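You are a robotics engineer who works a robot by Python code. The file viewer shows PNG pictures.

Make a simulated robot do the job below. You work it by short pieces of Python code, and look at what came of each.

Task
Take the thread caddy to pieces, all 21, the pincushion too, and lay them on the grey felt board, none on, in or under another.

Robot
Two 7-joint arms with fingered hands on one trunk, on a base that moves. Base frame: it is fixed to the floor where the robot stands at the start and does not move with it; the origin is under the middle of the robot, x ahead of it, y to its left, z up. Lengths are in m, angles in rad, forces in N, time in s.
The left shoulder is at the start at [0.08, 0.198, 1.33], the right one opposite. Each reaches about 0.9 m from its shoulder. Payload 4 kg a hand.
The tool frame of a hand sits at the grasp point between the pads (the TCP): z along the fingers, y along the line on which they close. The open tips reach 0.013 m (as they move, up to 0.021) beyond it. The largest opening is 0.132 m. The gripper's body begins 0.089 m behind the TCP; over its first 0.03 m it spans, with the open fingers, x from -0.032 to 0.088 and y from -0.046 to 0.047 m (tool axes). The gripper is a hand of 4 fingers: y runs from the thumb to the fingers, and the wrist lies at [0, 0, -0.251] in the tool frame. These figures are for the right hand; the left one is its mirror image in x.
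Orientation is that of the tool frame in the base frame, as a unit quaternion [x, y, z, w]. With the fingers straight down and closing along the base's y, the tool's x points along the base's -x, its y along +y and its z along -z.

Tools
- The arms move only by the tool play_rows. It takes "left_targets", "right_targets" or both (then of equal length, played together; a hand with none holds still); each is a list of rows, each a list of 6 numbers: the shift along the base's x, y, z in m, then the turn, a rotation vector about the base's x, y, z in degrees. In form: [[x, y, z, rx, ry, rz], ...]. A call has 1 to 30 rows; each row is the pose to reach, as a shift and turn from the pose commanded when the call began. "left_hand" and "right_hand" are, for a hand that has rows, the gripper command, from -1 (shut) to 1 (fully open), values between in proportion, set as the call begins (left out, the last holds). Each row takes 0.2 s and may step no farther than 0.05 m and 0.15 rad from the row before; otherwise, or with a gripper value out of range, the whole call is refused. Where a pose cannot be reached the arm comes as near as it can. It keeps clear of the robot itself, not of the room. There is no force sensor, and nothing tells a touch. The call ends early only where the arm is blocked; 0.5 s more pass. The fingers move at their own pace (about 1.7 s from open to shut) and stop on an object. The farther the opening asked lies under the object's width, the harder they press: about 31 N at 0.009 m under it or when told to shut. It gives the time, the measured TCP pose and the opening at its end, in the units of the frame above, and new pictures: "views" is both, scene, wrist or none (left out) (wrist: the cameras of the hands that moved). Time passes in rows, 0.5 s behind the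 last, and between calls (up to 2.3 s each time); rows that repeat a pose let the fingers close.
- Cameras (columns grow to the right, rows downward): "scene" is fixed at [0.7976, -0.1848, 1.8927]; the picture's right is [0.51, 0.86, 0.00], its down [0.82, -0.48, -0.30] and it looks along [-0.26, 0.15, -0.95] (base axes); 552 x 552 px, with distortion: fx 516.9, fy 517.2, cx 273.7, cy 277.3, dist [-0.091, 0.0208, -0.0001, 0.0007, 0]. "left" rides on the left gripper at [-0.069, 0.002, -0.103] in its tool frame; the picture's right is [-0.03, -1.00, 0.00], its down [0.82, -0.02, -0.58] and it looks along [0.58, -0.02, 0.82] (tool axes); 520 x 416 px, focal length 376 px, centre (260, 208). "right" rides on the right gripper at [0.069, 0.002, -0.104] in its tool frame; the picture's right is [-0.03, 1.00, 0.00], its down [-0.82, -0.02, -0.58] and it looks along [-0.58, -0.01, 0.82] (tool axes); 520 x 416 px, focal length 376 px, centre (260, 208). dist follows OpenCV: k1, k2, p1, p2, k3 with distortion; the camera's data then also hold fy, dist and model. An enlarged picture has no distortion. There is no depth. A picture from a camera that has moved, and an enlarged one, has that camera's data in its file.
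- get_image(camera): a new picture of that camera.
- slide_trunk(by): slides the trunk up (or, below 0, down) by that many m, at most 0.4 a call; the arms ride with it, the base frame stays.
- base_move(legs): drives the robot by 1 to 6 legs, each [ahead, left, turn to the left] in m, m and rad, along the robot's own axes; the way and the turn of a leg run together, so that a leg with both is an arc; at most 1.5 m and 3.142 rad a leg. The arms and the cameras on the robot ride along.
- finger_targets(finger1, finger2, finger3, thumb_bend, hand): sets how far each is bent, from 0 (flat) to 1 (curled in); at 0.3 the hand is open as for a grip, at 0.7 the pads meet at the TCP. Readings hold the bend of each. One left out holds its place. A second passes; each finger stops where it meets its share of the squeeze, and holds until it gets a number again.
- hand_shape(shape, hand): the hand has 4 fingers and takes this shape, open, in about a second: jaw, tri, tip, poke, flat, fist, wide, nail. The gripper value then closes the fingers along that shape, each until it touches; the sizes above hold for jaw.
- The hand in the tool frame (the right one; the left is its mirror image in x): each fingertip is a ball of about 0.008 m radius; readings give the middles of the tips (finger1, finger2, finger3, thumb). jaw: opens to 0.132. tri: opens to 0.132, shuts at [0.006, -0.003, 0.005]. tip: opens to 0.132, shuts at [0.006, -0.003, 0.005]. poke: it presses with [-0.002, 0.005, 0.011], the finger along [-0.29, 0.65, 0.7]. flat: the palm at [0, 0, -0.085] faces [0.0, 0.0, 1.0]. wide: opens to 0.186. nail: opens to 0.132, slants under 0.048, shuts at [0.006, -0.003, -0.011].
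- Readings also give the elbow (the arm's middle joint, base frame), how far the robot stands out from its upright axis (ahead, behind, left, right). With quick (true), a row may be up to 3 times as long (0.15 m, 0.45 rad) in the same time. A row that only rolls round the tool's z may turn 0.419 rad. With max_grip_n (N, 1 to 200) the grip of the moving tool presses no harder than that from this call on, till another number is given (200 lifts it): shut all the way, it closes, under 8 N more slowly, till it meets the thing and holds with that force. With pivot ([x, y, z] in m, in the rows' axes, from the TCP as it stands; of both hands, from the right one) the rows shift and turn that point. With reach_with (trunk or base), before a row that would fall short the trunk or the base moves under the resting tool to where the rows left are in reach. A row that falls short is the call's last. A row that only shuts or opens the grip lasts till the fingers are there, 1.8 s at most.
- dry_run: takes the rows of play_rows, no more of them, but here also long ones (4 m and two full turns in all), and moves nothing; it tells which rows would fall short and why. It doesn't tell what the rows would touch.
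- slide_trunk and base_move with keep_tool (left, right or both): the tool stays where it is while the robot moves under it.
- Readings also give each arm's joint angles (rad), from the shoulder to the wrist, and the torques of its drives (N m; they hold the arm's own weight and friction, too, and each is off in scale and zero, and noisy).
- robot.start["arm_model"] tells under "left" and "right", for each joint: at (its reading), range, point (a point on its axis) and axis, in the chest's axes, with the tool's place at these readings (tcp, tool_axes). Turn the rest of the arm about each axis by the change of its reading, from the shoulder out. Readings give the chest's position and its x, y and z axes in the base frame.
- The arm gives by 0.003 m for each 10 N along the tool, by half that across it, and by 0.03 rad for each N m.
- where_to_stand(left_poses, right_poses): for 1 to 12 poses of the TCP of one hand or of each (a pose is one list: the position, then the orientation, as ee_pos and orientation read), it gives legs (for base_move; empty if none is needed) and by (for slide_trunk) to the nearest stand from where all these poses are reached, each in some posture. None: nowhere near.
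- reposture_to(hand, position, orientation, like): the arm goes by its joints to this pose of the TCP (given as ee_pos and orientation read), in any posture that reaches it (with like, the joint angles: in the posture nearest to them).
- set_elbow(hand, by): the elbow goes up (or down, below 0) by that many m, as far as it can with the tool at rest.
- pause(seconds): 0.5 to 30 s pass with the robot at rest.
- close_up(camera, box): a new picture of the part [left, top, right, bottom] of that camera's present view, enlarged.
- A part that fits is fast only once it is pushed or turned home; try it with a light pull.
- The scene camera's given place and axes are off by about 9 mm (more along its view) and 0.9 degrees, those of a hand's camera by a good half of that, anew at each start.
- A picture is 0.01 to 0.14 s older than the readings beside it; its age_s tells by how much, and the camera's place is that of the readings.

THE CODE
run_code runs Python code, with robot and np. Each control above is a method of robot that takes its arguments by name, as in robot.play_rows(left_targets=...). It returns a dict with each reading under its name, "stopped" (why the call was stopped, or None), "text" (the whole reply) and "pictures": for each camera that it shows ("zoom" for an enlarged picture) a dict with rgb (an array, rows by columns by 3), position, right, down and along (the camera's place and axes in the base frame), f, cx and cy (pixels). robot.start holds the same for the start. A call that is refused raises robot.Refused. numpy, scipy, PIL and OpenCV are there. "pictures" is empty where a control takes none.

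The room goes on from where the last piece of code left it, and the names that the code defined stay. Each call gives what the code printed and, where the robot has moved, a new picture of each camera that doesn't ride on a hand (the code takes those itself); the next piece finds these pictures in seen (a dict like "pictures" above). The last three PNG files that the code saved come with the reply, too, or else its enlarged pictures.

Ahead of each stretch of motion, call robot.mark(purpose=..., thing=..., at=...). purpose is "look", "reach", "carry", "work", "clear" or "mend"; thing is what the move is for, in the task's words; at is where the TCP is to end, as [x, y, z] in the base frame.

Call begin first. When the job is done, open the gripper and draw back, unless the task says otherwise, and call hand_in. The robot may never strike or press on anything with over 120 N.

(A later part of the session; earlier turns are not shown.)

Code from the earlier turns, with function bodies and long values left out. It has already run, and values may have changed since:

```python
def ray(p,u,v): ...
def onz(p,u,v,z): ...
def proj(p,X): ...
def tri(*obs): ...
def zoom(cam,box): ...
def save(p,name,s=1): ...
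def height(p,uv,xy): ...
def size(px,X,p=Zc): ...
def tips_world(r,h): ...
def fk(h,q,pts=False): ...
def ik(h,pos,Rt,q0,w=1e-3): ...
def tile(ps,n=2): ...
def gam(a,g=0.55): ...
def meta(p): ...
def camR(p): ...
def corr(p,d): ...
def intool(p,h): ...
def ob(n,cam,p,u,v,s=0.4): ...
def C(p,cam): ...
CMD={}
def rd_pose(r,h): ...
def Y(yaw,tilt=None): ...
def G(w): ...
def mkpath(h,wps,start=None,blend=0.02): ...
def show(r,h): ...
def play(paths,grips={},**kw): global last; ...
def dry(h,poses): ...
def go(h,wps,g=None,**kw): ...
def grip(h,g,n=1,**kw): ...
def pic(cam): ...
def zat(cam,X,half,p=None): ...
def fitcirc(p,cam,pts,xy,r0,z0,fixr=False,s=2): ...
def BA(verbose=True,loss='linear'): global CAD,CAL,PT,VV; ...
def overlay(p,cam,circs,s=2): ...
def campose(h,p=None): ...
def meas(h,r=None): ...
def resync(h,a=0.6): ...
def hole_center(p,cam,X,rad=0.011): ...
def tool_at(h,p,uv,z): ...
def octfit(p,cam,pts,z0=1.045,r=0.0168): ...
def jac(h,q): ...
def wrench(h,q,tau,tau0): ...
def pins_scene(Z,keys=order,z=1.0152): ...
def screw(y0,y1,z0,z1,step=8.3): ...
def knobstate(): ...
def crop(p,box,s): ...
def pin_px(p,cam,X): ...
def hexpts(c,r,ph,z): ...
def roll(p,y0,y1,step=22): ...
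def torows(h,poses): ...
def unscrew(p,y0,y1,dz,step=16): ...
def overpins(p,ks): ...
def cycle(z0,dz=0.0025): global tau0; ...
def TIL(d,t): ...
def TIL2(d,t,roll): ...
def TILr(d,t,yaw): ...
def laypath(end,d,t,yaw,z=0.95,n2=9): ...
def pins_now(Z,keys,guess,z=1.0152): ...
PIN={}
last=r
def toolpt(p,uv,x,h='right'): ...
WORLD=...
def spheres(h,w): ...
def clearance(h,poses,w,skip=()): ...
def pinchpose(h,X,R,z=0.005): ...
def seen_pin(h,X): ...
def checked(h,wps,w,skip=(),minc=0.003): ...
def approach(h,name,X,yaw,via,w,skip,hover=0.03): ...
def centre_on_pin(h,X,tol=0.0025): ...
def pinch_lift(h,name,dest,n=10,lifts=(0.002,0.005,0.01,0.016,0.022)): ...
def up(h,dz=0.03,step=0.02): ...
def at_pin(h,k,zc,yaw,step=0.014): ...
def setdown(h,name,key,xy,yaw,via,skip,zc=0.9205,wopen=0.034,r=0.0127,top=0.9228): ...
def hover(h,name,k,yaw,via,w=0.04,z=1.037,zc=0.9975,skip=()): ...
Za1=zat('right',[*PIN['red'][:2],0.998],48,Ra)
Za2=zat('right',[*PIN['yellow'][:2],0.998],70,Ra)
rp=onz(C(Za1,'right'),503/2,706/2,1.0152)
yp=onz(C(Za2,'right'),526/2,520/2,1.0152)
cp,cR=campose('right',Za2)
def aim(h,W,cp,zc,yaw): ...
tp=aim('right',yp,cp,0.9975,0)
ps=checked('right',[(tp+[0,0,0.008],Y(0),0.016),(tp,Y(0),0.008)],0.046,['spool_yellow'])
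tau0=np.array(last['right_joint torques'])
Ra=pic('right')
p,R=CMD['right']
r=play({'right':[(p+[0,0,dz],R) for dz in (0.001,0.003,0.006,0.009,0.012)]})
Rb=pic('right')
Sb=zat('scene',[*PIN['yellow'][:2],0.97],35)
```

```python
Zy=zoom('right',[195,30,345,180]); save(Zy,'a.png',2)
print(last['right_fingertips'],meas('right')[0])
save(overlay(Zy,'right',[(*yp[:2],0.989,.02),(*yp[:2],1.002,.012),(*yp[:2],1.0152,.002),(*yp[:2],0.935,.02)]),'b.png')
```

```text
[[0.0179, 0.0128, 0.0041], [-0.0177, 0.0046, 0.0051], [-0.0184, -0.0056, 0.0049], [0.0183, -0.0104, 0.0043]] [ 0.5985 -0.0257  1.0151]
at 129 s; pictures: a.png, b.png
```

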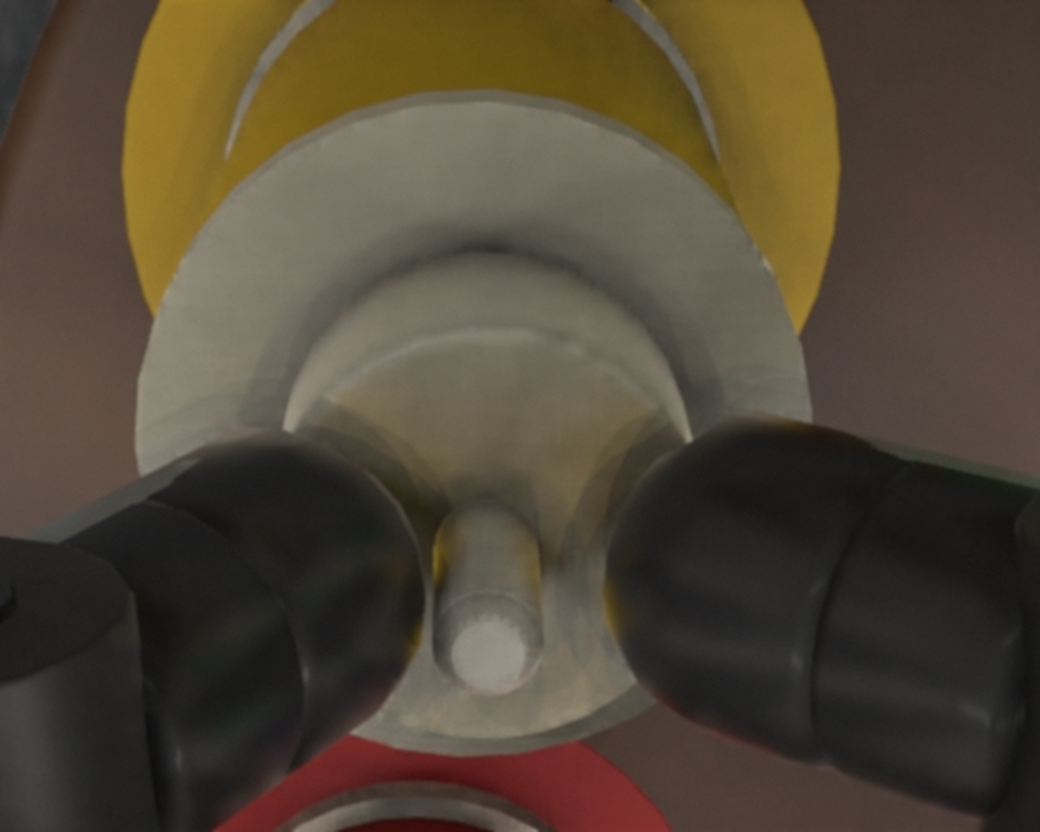

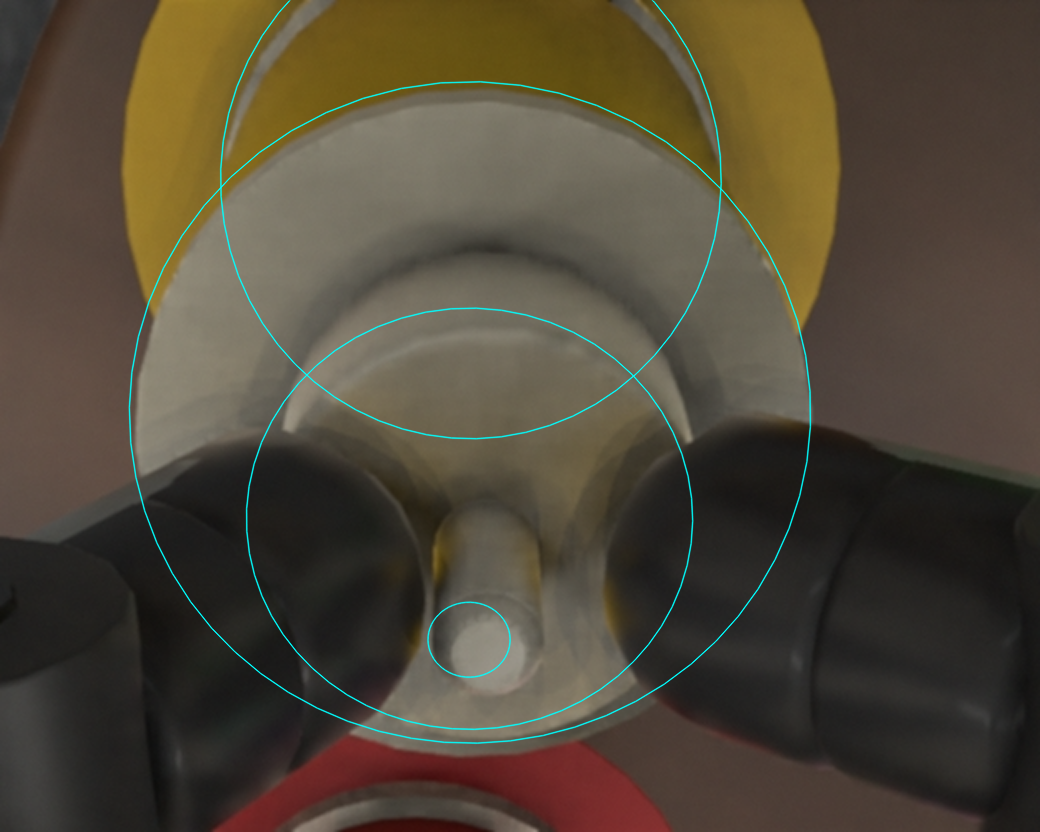

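```python
robot.mark(purpose='mend',thing='white peg on the yellow spool',at=[float(v) for v in tp])
p0=CMD['right'][0].copy(); tp2=tp+[0.0005,0.0003,0.0]
play({'right':[(p0,Y(0))]*2+[(p0+[0,0,-0.003],Y(0)),(p0+[0,0,-0.009],Y(0)),(tp2,Y(0))]},{'right':G(0.038)})
print(meas('right')[0],last['right_fingertips']); tau0=np.array(last['right_joint torques'])
W,Ra=centre_on_pin('right',np.r_[yp[:2],1.0152],0.0015)
r=grip('right',-1,4,max_grip_n=200); print(r['right_fingertips'],meas('right')[0])
print('wrench',wrench('right',last['right_joint angles'],last['right_joint torques'],tau0))
Zy1=zoom('right',[180,30,360,190]); save(Zy1,'a.png',1.6); Sy1=zoom('scene',[250,235,390,375])
```

```text
right t 130.9 pos [ 0.5992 -0.0277  1.0034] err [ 0.0005 -0.001   0.0001] rot err [ 0.   -0.11  0.23] w 0.0369 stopped None chest z 1.4298
   q [-0.335, 0.037, 0.852, 1.031, 2.176, 2.473, 0.939] tau [0.26, 13.44, 11.04, 6.03, 0.17, -0.09, -0.04]
[ 0.599  -0.0269  1.0031] [[0.0176, 0.0256, 0.0051], [-0.0182, 0.0276, 0.006], [-0.0183, -0.0269, 0.0044], [0.0174, -0.0267, 0.0056]]
   pin at [ 0.5804 -0.0257  1.0152] in tool [ 0.0183  0.0004 -0.0126]
right t 132.8 pos [ 0.5988 -0.0276  1.0031] err [ 0.0001 -0.0009 -0.0002] rot err [ 0.   -0.11  0.23] w 0.0129 stopped None chest z 1.4298
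   q [-0.335, 0.035, 0.852, 1.033, 2.176, 2.473, 0.939] tau [0.75, 13.29, 11.73, 6.38, 0.24, 0.0, -0.01]
[[0.0186, 0.02, 0.0043], [-0.0183, 0.0037, 0.0043], [-0.0183, -0.0044, 0.0034], [0.0178, -0.0184, 0.0054]] [ 0.5986 -0.0268  1.0028]
wrench [-0.7  -0.49  1.28  0.1  -0.01 -0.02]
at 133 s; pictures: scene, a.png
```

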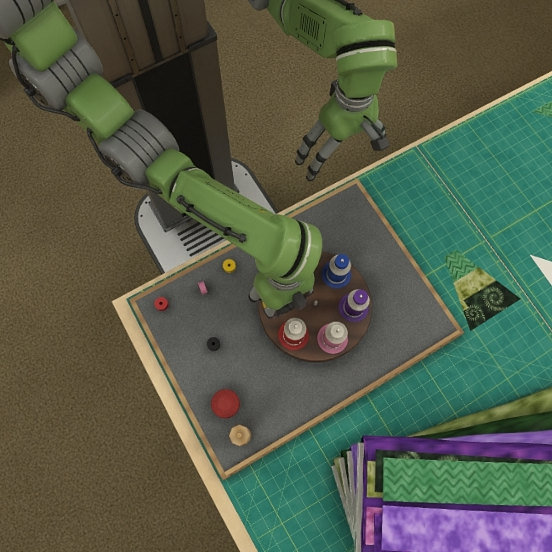

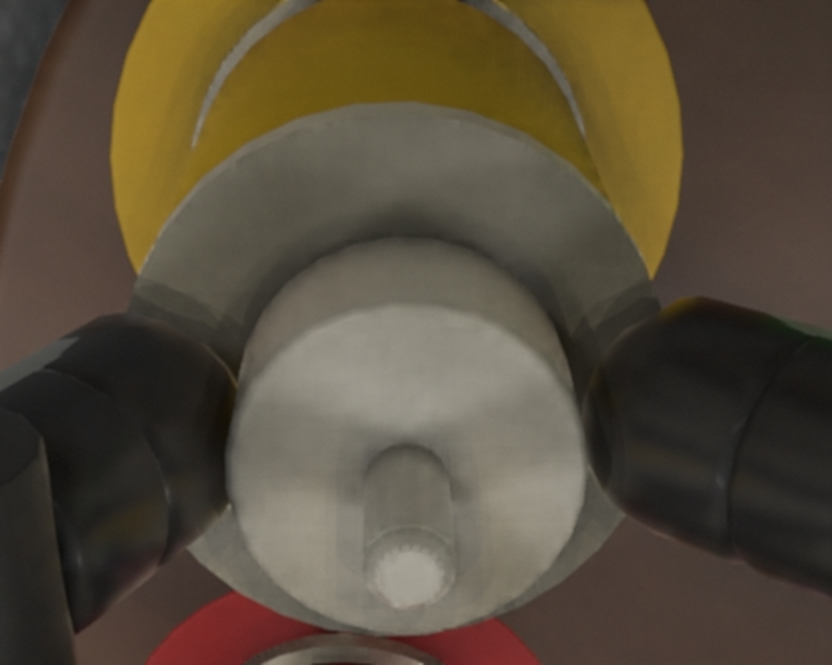

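```python
robot.mark(purpose='work',thing='white peg on the yellow spool',at=[float(v) for v in tp+[0,0,0.03]])
p,R=CMD['right']; r=play({'right':[(p+[0,0,dz],R) for dz in (0.001,0.002,0.003,0.004)]}); print(r['right_fingertips'],meas('right')[0])
print('wrench',wrench('right',last['right_joint angles'],last['right_joint torques'],tau0))
Zy2=zoom('right',[180,30,360,190]); save(tile([Zy1,Zy2]),'a.png',1.4); Sy2=zoom('scene',[250,235,390,375]); save(tile([Sy1,Sy2]),'b.png',1.3)
```

```text
right t 133.9 pos [ 0.5997 -0.0269  1.0032] err [ 0.001  -0.0002 -0.0041] rot err [ 0.23 -0.23  0.11] w 0.0129 stopped None chest z 1.4306
   q [-0.335, 0.028, 0.859, 1.04, 2.176, 2.477, 0.937] tau [0.94, 16.42, 14.74, 8.62, -0.02, 0.03, -0.05]
[[0.0182, 0.0207, 0.0052], [-0.0183, 0.0037, 0.0043], [-0.0183, -0.0044, 0.0034], [0.02, -0.0176, 0.0048]] [ 0.5988 -0.0268  1.0033]
wrench [-2.21 -1.96  9.51  0.06 -0.02  0.02]
at 134 s; pictures: scene, a.png, b.png
```

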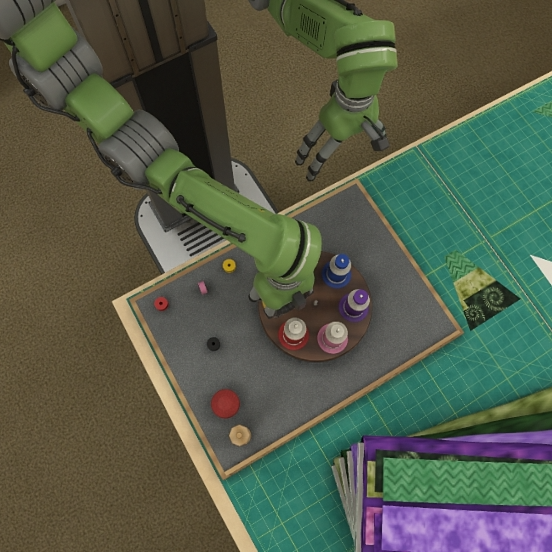

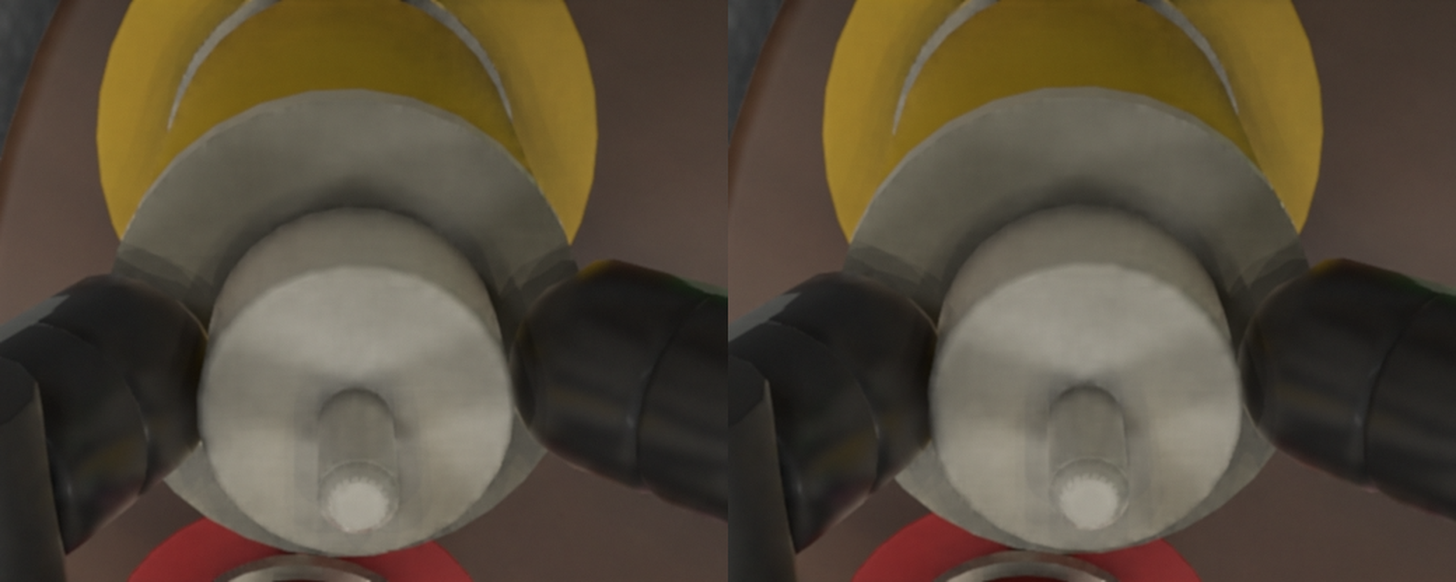

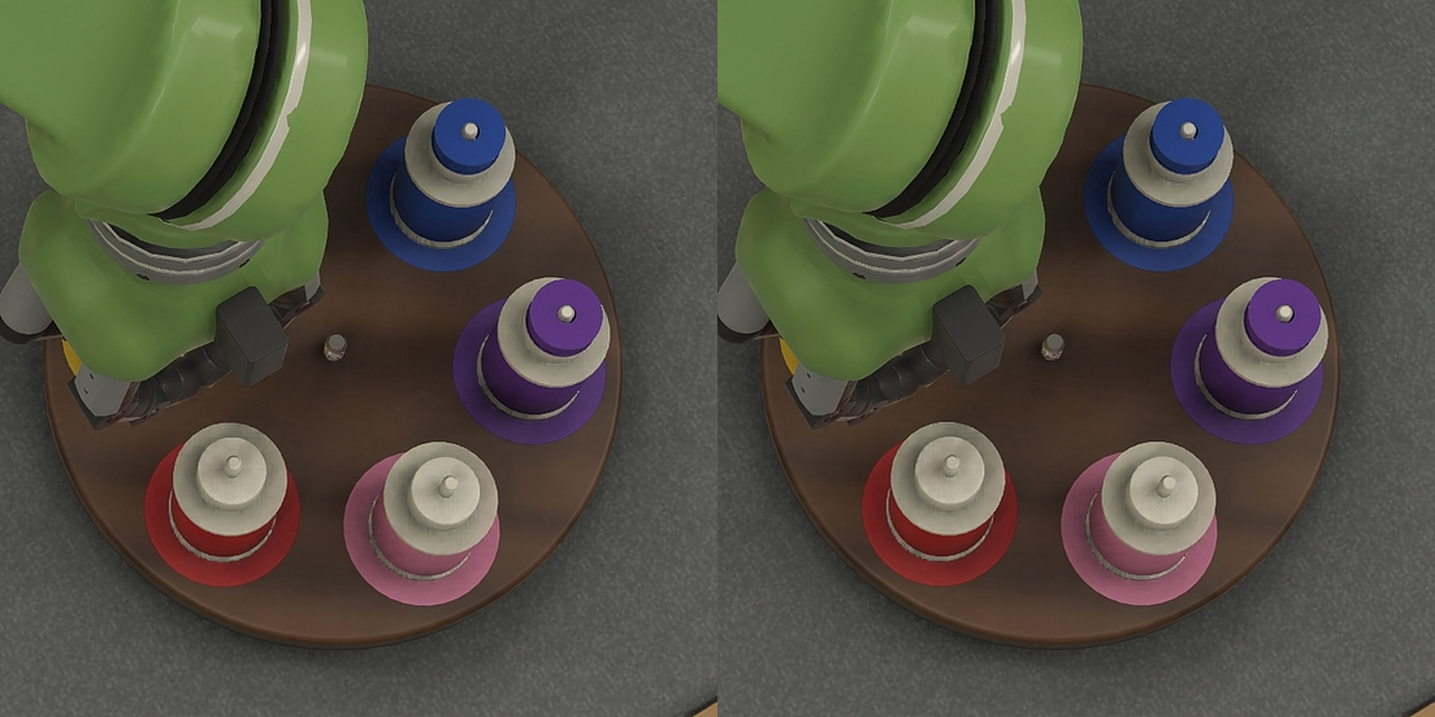

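```python
p,R=CMD['right']; r=play({'right':[(p+[0,0,dz],R) for dz in (0.001,0.002,0.003)]}); print(r['right_fingertips'],meas('right')[0])
print('wrench',wrench('right',last['right_joint angles'],last['right_joint torques'],tau0))
Zy3=zoom('right',[180,30,360,190]); save(tile([Zy2,Zy3]),'a.png',1.4); Sy3=zoom('scene',[250,235,390,375]); save(tile([Sy2,Sy3]),'b.png',1.3)
```

```text
right t 134.7 pos [ 0.601  -0.0266  1.007 ] err [ 0.0023  0.0001 -0.0033] rot err [ 0.23 -0.23  0.11] w 0.0128 stopped None chest z 1.4307
   q [-0.335, 0.03, 0.867, 1.035, 2.166, 2.487, 0.929] tau [0.94, 17.6, 14.92, 8.31, -0.15, 0.08, -0.13]
[[0.0182, 0.0207, 0.0052], [-0.0183, 0.0037, 0.0043], [-0.0183, -0.0044, 0.0034], [0.0187, -0.0166, 0.0049]] [ 0.6006 -0.0267  1.0072]
wrench [-2.58 -2.44 10.89 -0.01  0.08  0.07]
at 135 s; pictures: scene, a.png, b.png
```

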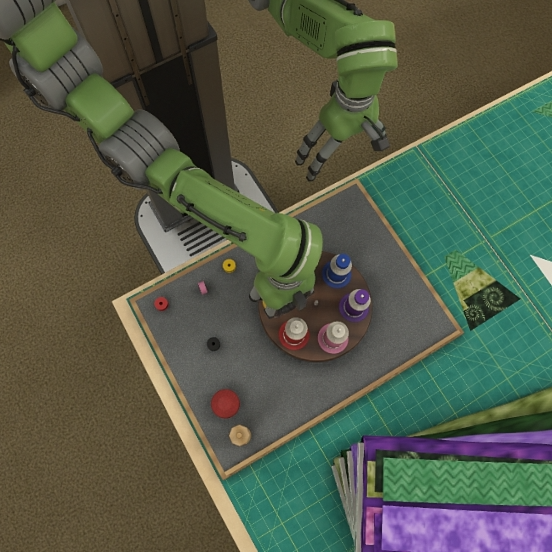

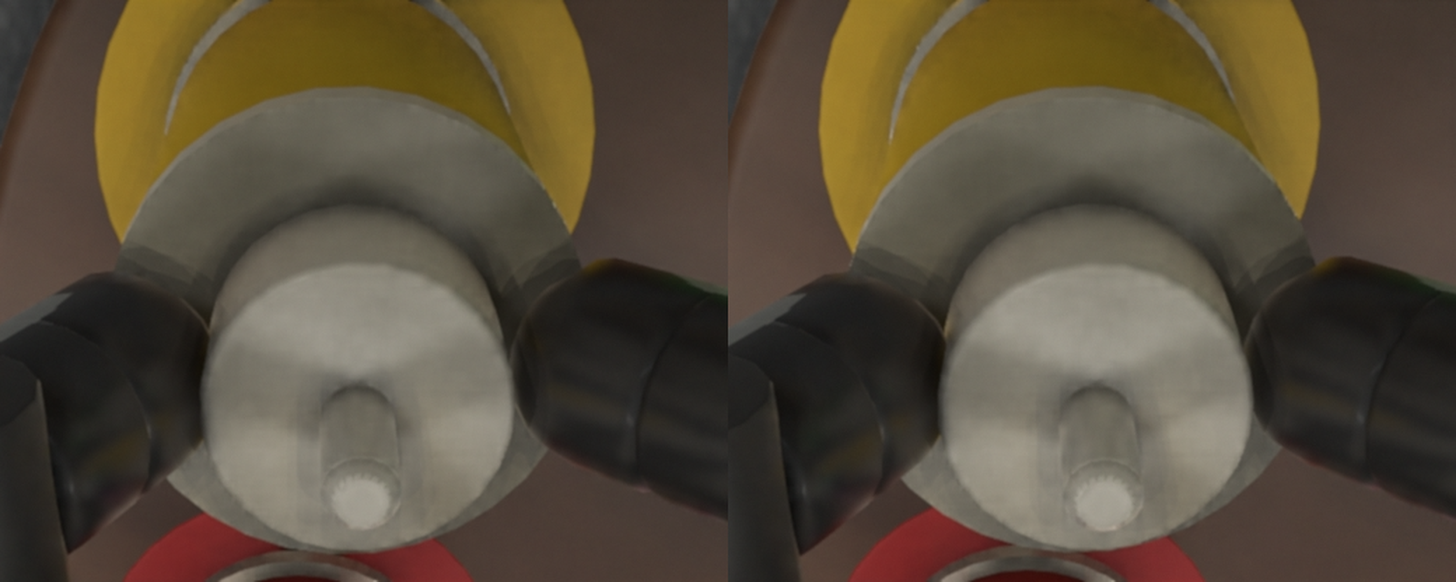

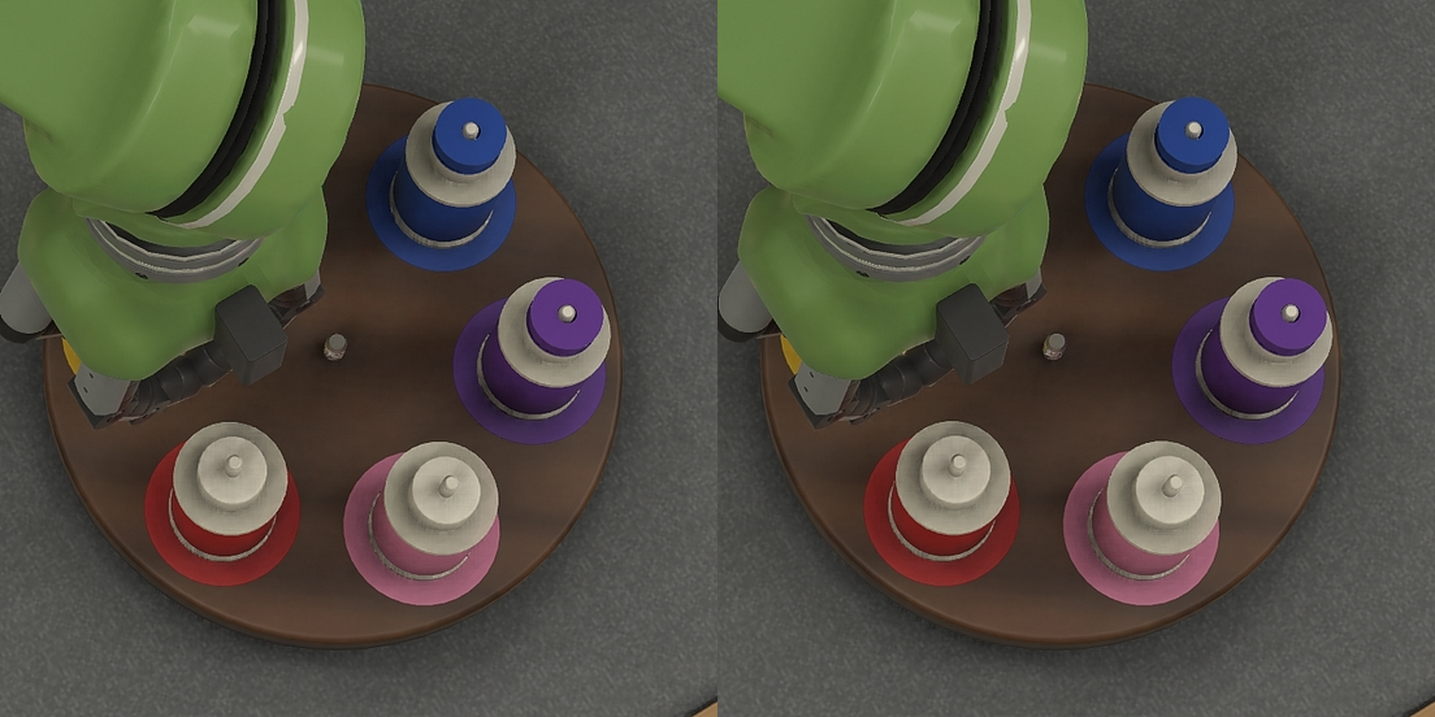

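```python
PA=(CMD['right'][0]+CMD['right'][1].apply([0.0185,0.001,0]))[:2]; print(PA)
def about(h,ax,y0,y1,z0,z1,step=8.0,off=(0.0185,0.001)):
    n=max(1,int(np.ceil(abs(y1-y0)/step))); out=[]
    for i in range(1,n+1):
        R=Y(y0+(y1-y0)*i/n); o=R.apply([off[0],off[1],0]); out.append((np.r_[ax-o[:2],z0+(z1-z0)*i/n],R))
    return out
zc=CMD['right'][0][2]
ps=[(CMD['right'][0]+[0,0,-d],Y(0)) for d in (0.002,0.004,0.0055)]+about('right',PA,0,20,zc-0.0055,zc-0.0055,5)
print(clearance('right',ps,0.012,['spool_yellow','peg_yellow','pin_yellow']))
r=play({'right':ps}); print(r['right_fingertips'],meas('right')[0])
print('wrench',wrench('right',last['right_joint angles'],last['right_joint torques'],tau0))
Zy4=zoom('right',[180,30,360,190]); save(tile([Zy2,Zy4]),'a.png',1.4); Sy4=zoom('scene',[250,235,390,375]); save(tile([Sy2,Sy4]),'b.png',1.3)
```

```text
[ 0.5802 -0.0257]
(0.0096, 'peg_red', 6)
right t 136.5 pos [ 0.5998 -0.0216  1.0037] err [ 0.0019 -0.0013 -0.0011] rot err [ 0.25 -0.07  0.28] w 0.0129 stopped None chest z 1.4329
   q [-0.347, 0.012, 0.922, 0.956, 2.225, 2.414, 0.644] tau [-0.75, 15.89, 13.85, 6.89, 0.56, 0.37, -0.11]
[[0.0183, 0.0202, 0.0066], [-0.0183, 0.0037, 0.0043], [-0.0183, -0.0044, 0.0034], [0.0187, -0.0166, 0.0049]] [ 0.5986 -0.0207  1.004 ]
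wrench [-1.84  1.18  6.14 -0.06  0.05  0.07]
at 136 s; pictures: scene, a.png, b.png
```

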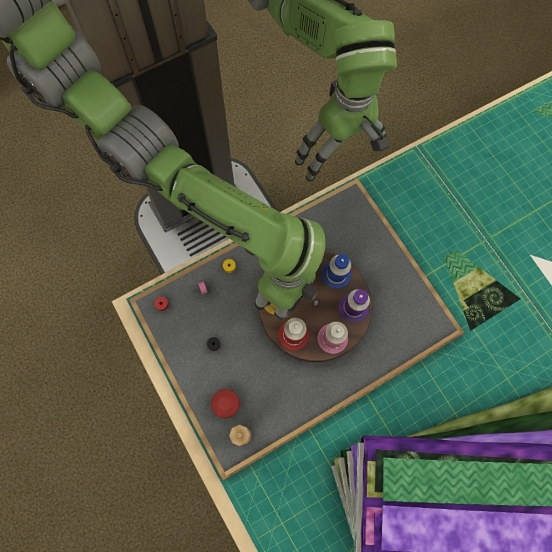

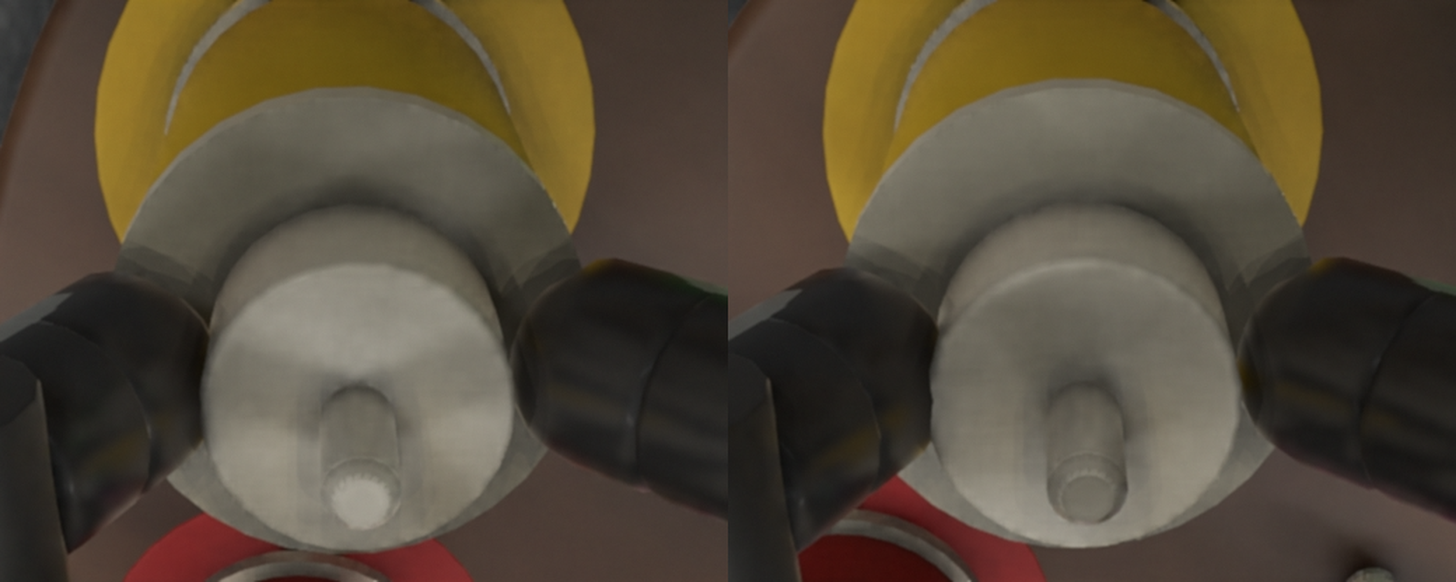

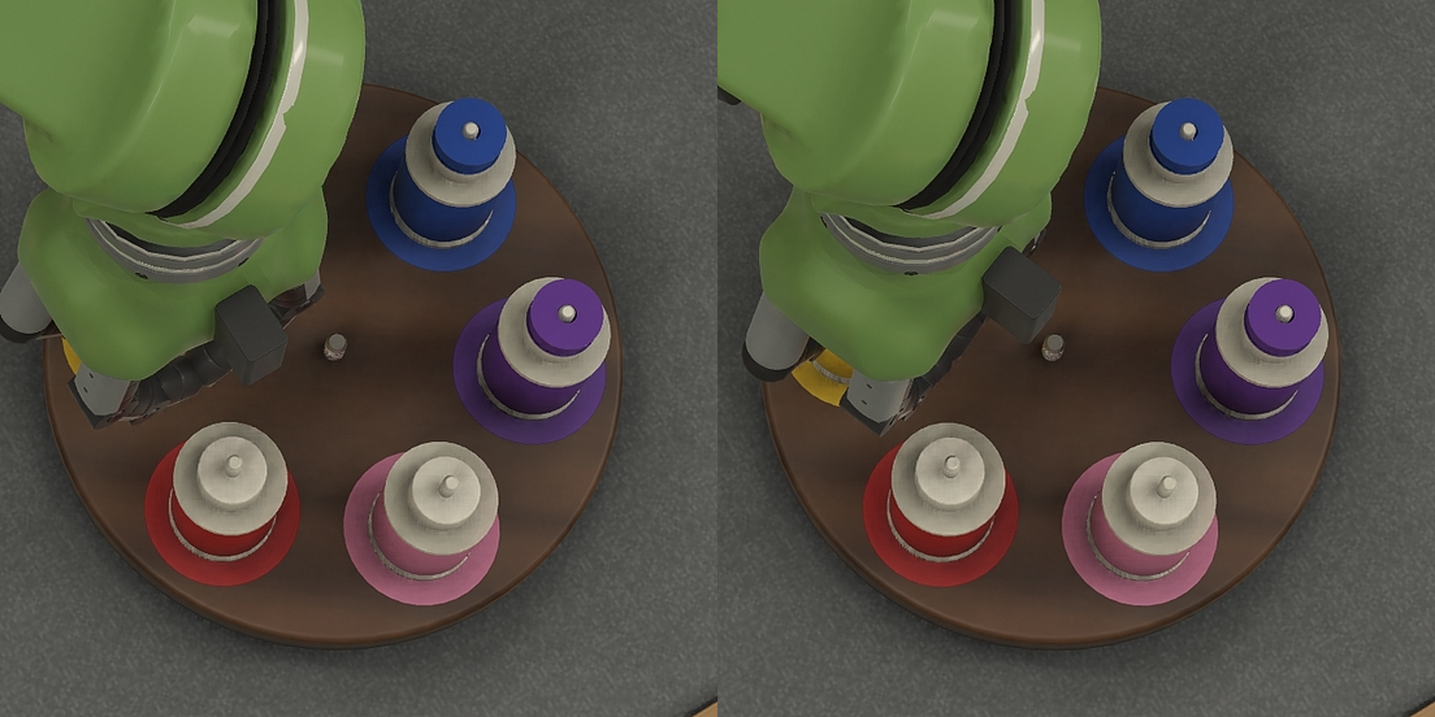

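```python
zc=CMD['right'][0][2]; PA=PA+[0.0006,-0.0004]
ps=about('right',PA,20,110,zc,zc+0.001,8)
print(clearance('right',ps,0.012,['spool_yellow','peg_yellow','pin_yellow']),dry('right',ps))
r=play({'right':ps}); print(r['right_fingertips'],meas('right')[0])
print('wrench',wrench('right',last['right_joint angles'],last['right_joint torques'],tau0))
Zy5=zoom('right',[180,30,360,190]); save(tile([Zy4,Zy5]),'a.png',1.4); Sy5=zoom('scene',[250,235,390,375]); save(tile([Sy4,Sy5]),'b.png',1.3)
```

```text
(0.0014, 'bob_green', 6) every row is in reach
right t 139.2 pos [ 0.5782 -0.0087  1.0067] err [ 0.0028 -0.0004  0.0009] rot err [-0.09  0.07  0.27] w 0.0124 stopped None chest z 1.4332
   q [-0.391, -0.14, 1.189, 0.782, 2.29, 2.313, -0.812] tau [0.3, 11.92, 12.11, 5.68, 0.38, 0.2, -0.05]
[[0.0179, 0.0174, 0.004], [-0.0183, 0.0037, 0.0043], [-0.0183, -0.0044, 0.0034], [0.0182, -0.0136, 0.0032]] [ 0.5777 -0.0081  1.0062]
wrench [-2.23 -0.54  1.06  0.09 -0.06  0.04]
at 139 s; pictures: scene, a.png, b.png
```

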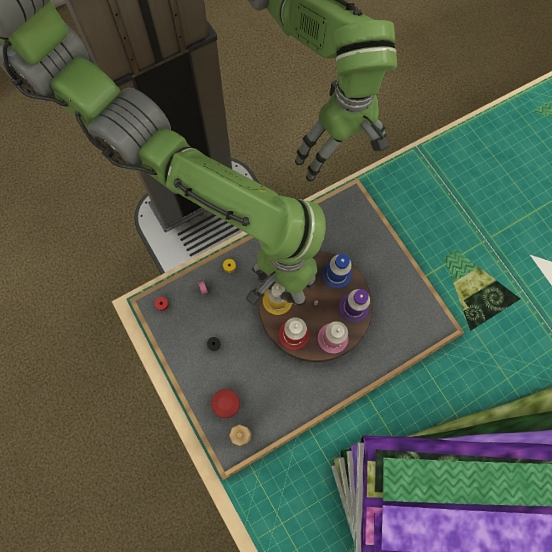

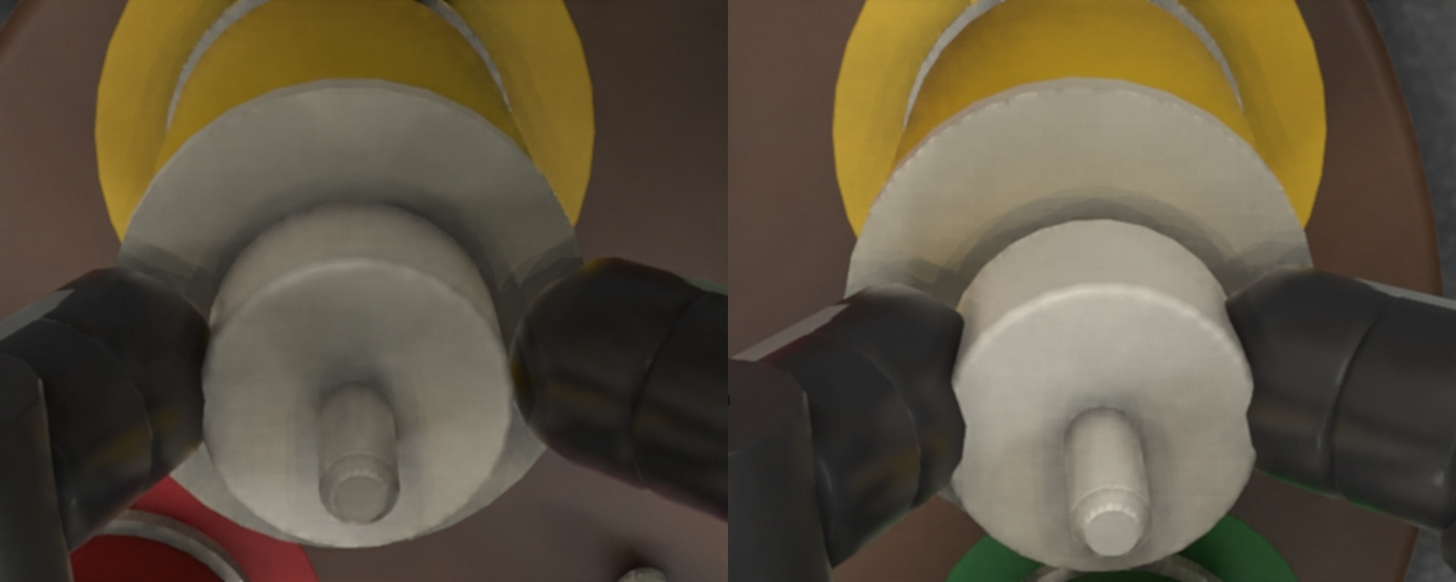

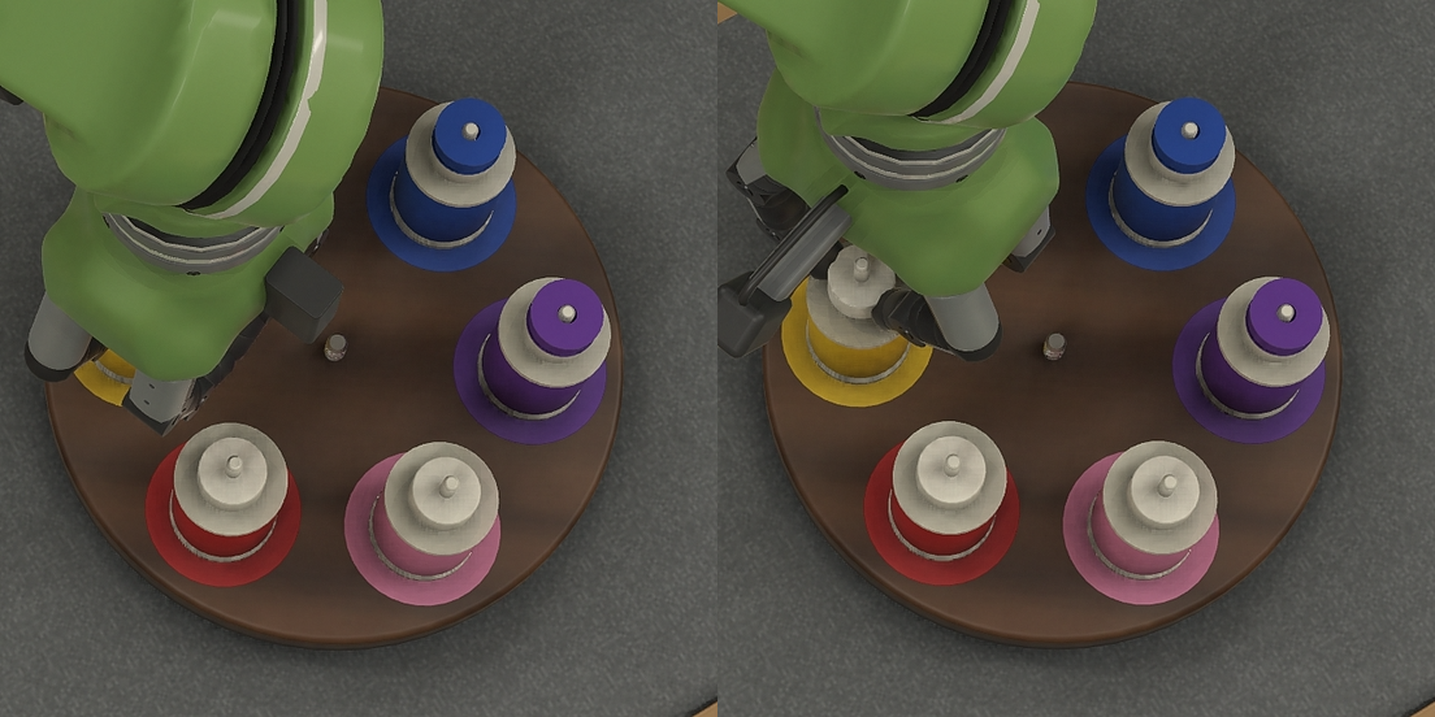

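```python
robot.mark(purpose='carry',thing='white peg on the yellow spool',at=[0.56,-0.11,0.926])
p,R=CMD['right']; p=p+[0.0008,0,0]
r=play({'right':[(p+[0,0,dz],R) for dz in (0.001,0.003,0.007,0.012,0.018,0.024)]},{'right':-1},max_grip_n=8); print(r['right_fingertips'],meas('right')[0])
print('wrench',wrench('right',last['right_joint angles'],last['right_joint torques'],tau0))
Zy6=zoom('right',[180,10,360,190]); save(Zy6,'a.png',1.8); Sy6=zoom('scene',[252,265,312,325]); save(Sy6,'b.png',1.6)
```

```text
right t 140.8 pos [ 0.5773 -0.0087  1.0286] err [ 0.0011 -0.0004 -0.0012] rot err [-0.09  0.07  0.04] w 0.0118 stopped None chest z 1.4332
   q [-0.391, -0.145, 1.258, 0.757, 2.238, 2.389, -0.86] tau [0.73, 12.76, 13.22, 6.18, 0.02, 0.09, -0.11]
[[0.018, 0.0182, 0.0054], [-0.0187, 0.0044, 0.0052], [-0.0182, -0.0073, 0.0056], [0.0179, -0.0148, 0.0043]] [ 0.5769 -0.0085  1.0285]
wrench [-3.03 -2.4   4.    0.05 -0.06  0.1 ]
at 141 s; pictures: scene, a.png, b.png
```

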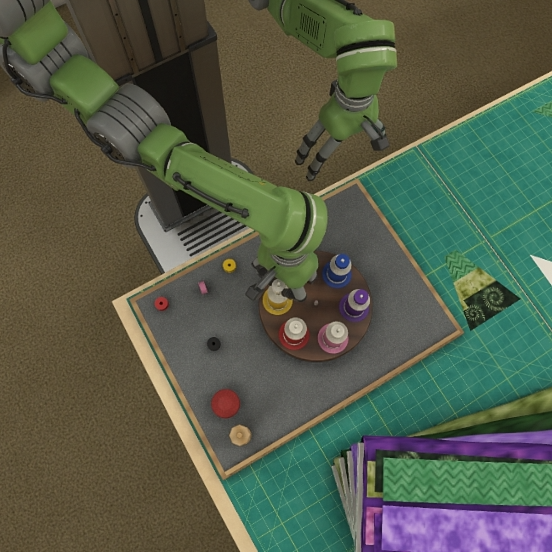

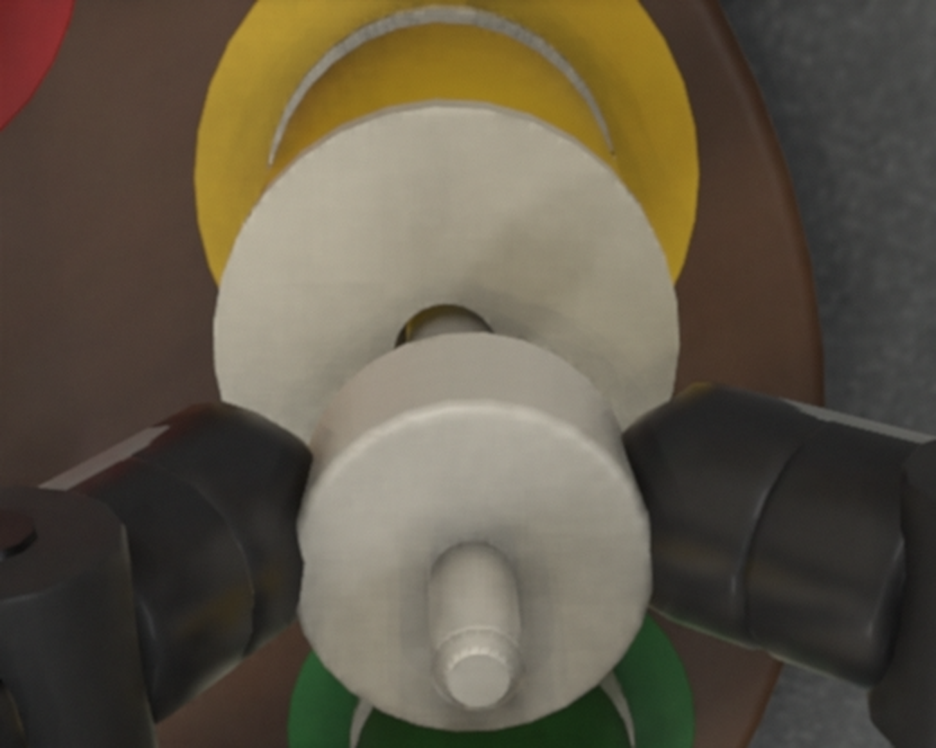

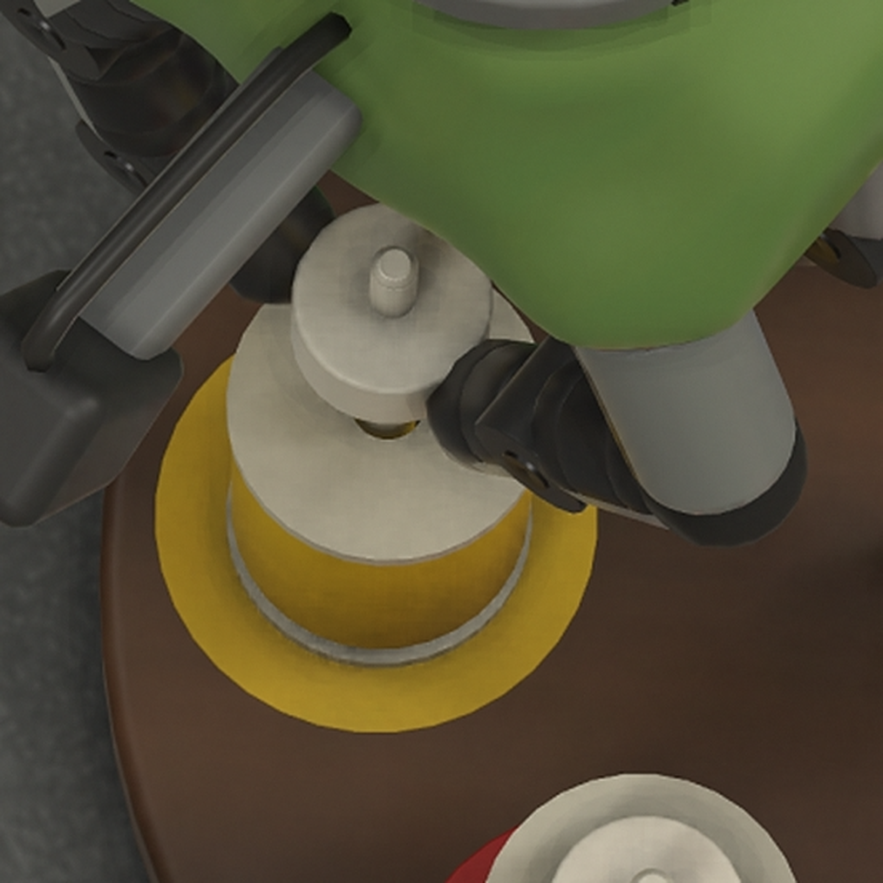

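```python
p,R=CMD['right']
r=play({'right':[(p+[0,0,dz],R) for dz in (0.004,0.011,0.019,0.026,0.030)]}); print(r['right_fingertips'],meas('right')[0])
Zy7=zoom('right',[180,10,360,190]); save(Zy7,'a.png',1.8); Sy7=zoom('scene',[252,262,312,322]); save(Sy7,'b.png',1.6)
```

```text
right t 142.3 pos [ 0.5765 -0.008   1.0595] err [ 0.0003  0.0003 -0.0003] rot err [-0.09  0.07  0.04] w 0.0119 stopped None chest z 1.4332
   q [-0.391, -0.145, 1.354, 0.712, 2.169, 2.482, -0.929] tau [0.65, 13.15, 12.57, 6.06, 0.11, -0.11, -0.05]
[[0.018, 0.0182, 0.0054], [-0.0184, 0.0055, 0.0049], [-0.0182, -0.0073, 0.0056], [0.0187, -0.0148, 0.0036]] [ 0.5763 -0.008   1.0592]
at 142 s; pictures: scene, a.png, b.png
```

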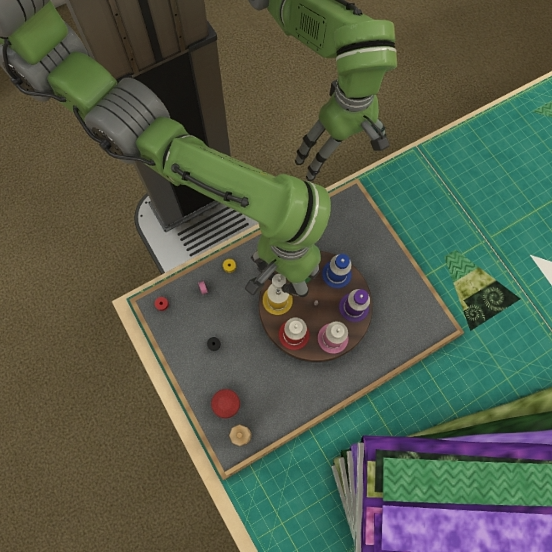

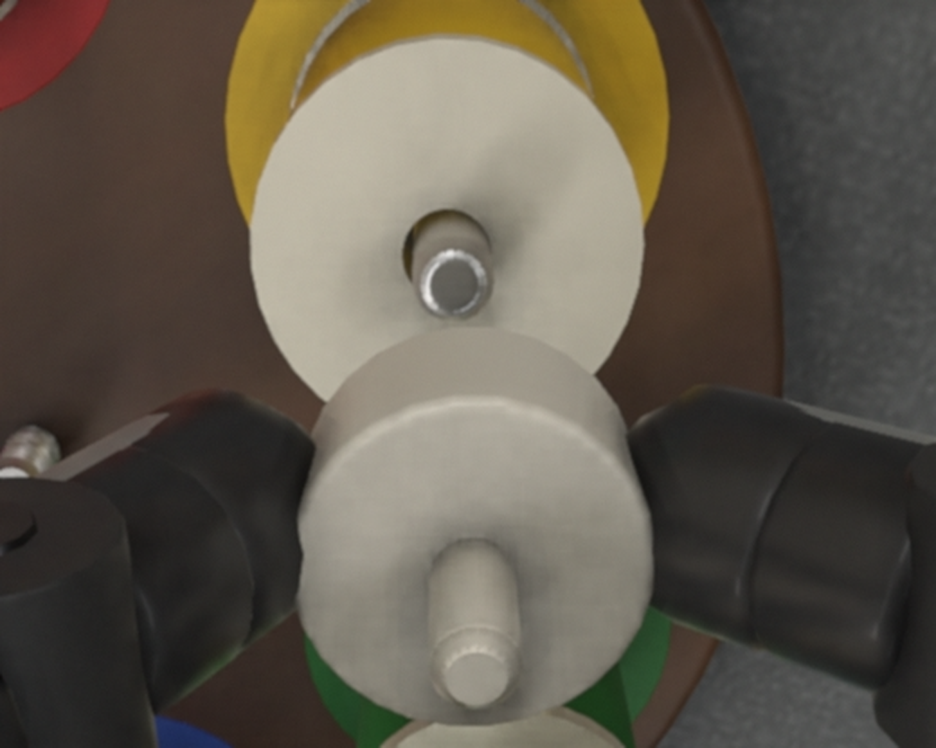

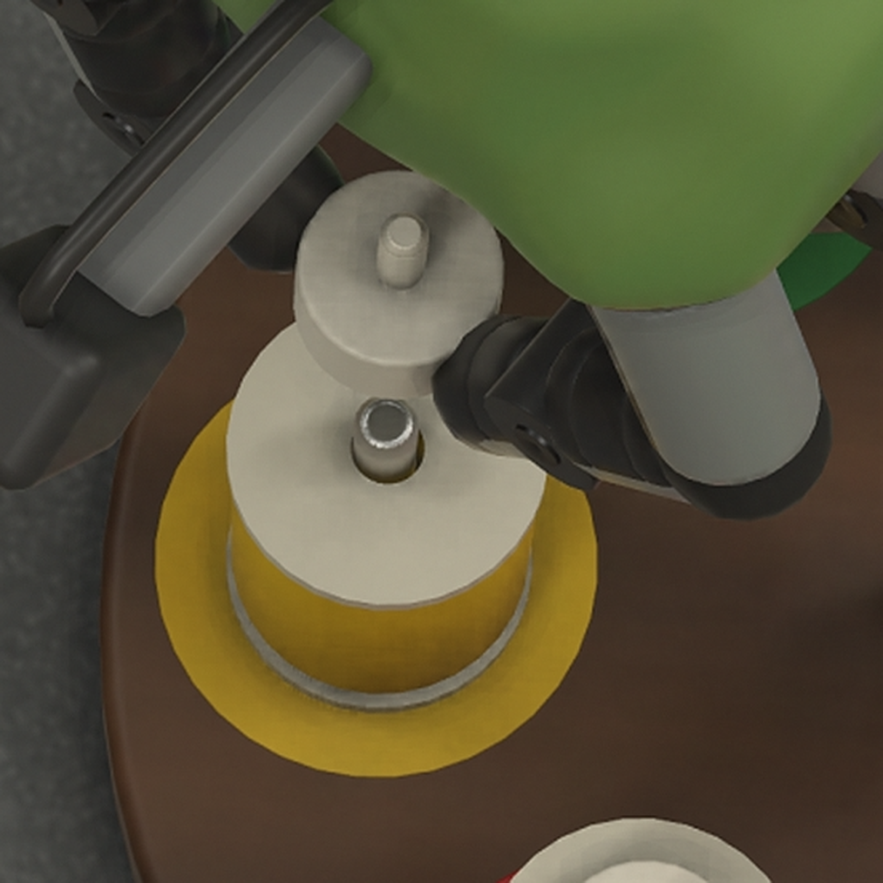

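```python
for k in ('peg_yellow','pin_yellow'): del WORLD[k]
WORLD['rod_yellow']=(*PIN['yellow'][:2],0.004,1.002)
robot.mark(purpose='carry',thing='white cap of the yellow spool',at=[0.535,-0.22,0.926])
Ra,Rb=setdown('right','white cap of the yellow spool','cap_yellow',[0.535,-0.238],90,[([0.555,-0.11,1.04],Y(100),0.035)],[],zc=0.9207,top=0.938)
save(tile([Ra,Rb]),'a.png',1.5)
```

```text
open clearance (0.0077, 'L_bob_red', 0)
   rows 10 clearance (0.0139, 'L_bob_red', 9)
right t 144.8 pos [ 0.5364 -0.2197  0.9258] err [0.0014 0.0003 0.0001] rot err [0.   0.16 0.16] w 0.0117 stopped None chest z 1.4328
   q [0.113, -0.436, 1.157, 0.967, 2.431, 2.086, -0.826] tau [0.42, 8.87, 11.46, 5.99, 0.02, 0.01, 0.04]
   [ 0.5359 -0.2205  0.9261] [[0.018, 0.0182, 0.0054], [-0.0184, 0.0055, 0.0049], [-0.0182, -0.0073, 0.0056], [0.0187, -0.0148, 0.0036]]
right t 146.3 pos [ 0.5363 -0.2201  0.9256] err [ 0.0013 -0.0001 -0.0001] rot err [0.   0.16 0.16] w 0.0399 stopped None chest z 1.4328
   q [0.115, -0.438, 1.157, 0.967, 2.433, 2.086, -0.827] tau [0.84, 7.78, 11.6, 6.07, 0.13, -0.03, -0.11]
   [[0.0178, 0.034, 0.0049], [-0.0179, 0.0247, 0.0052], [-0.0174, -0.0265, 0.005], [0.0178, -0.0255, 0.0051]]
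at 146 s; pictures: scene, a.png
```

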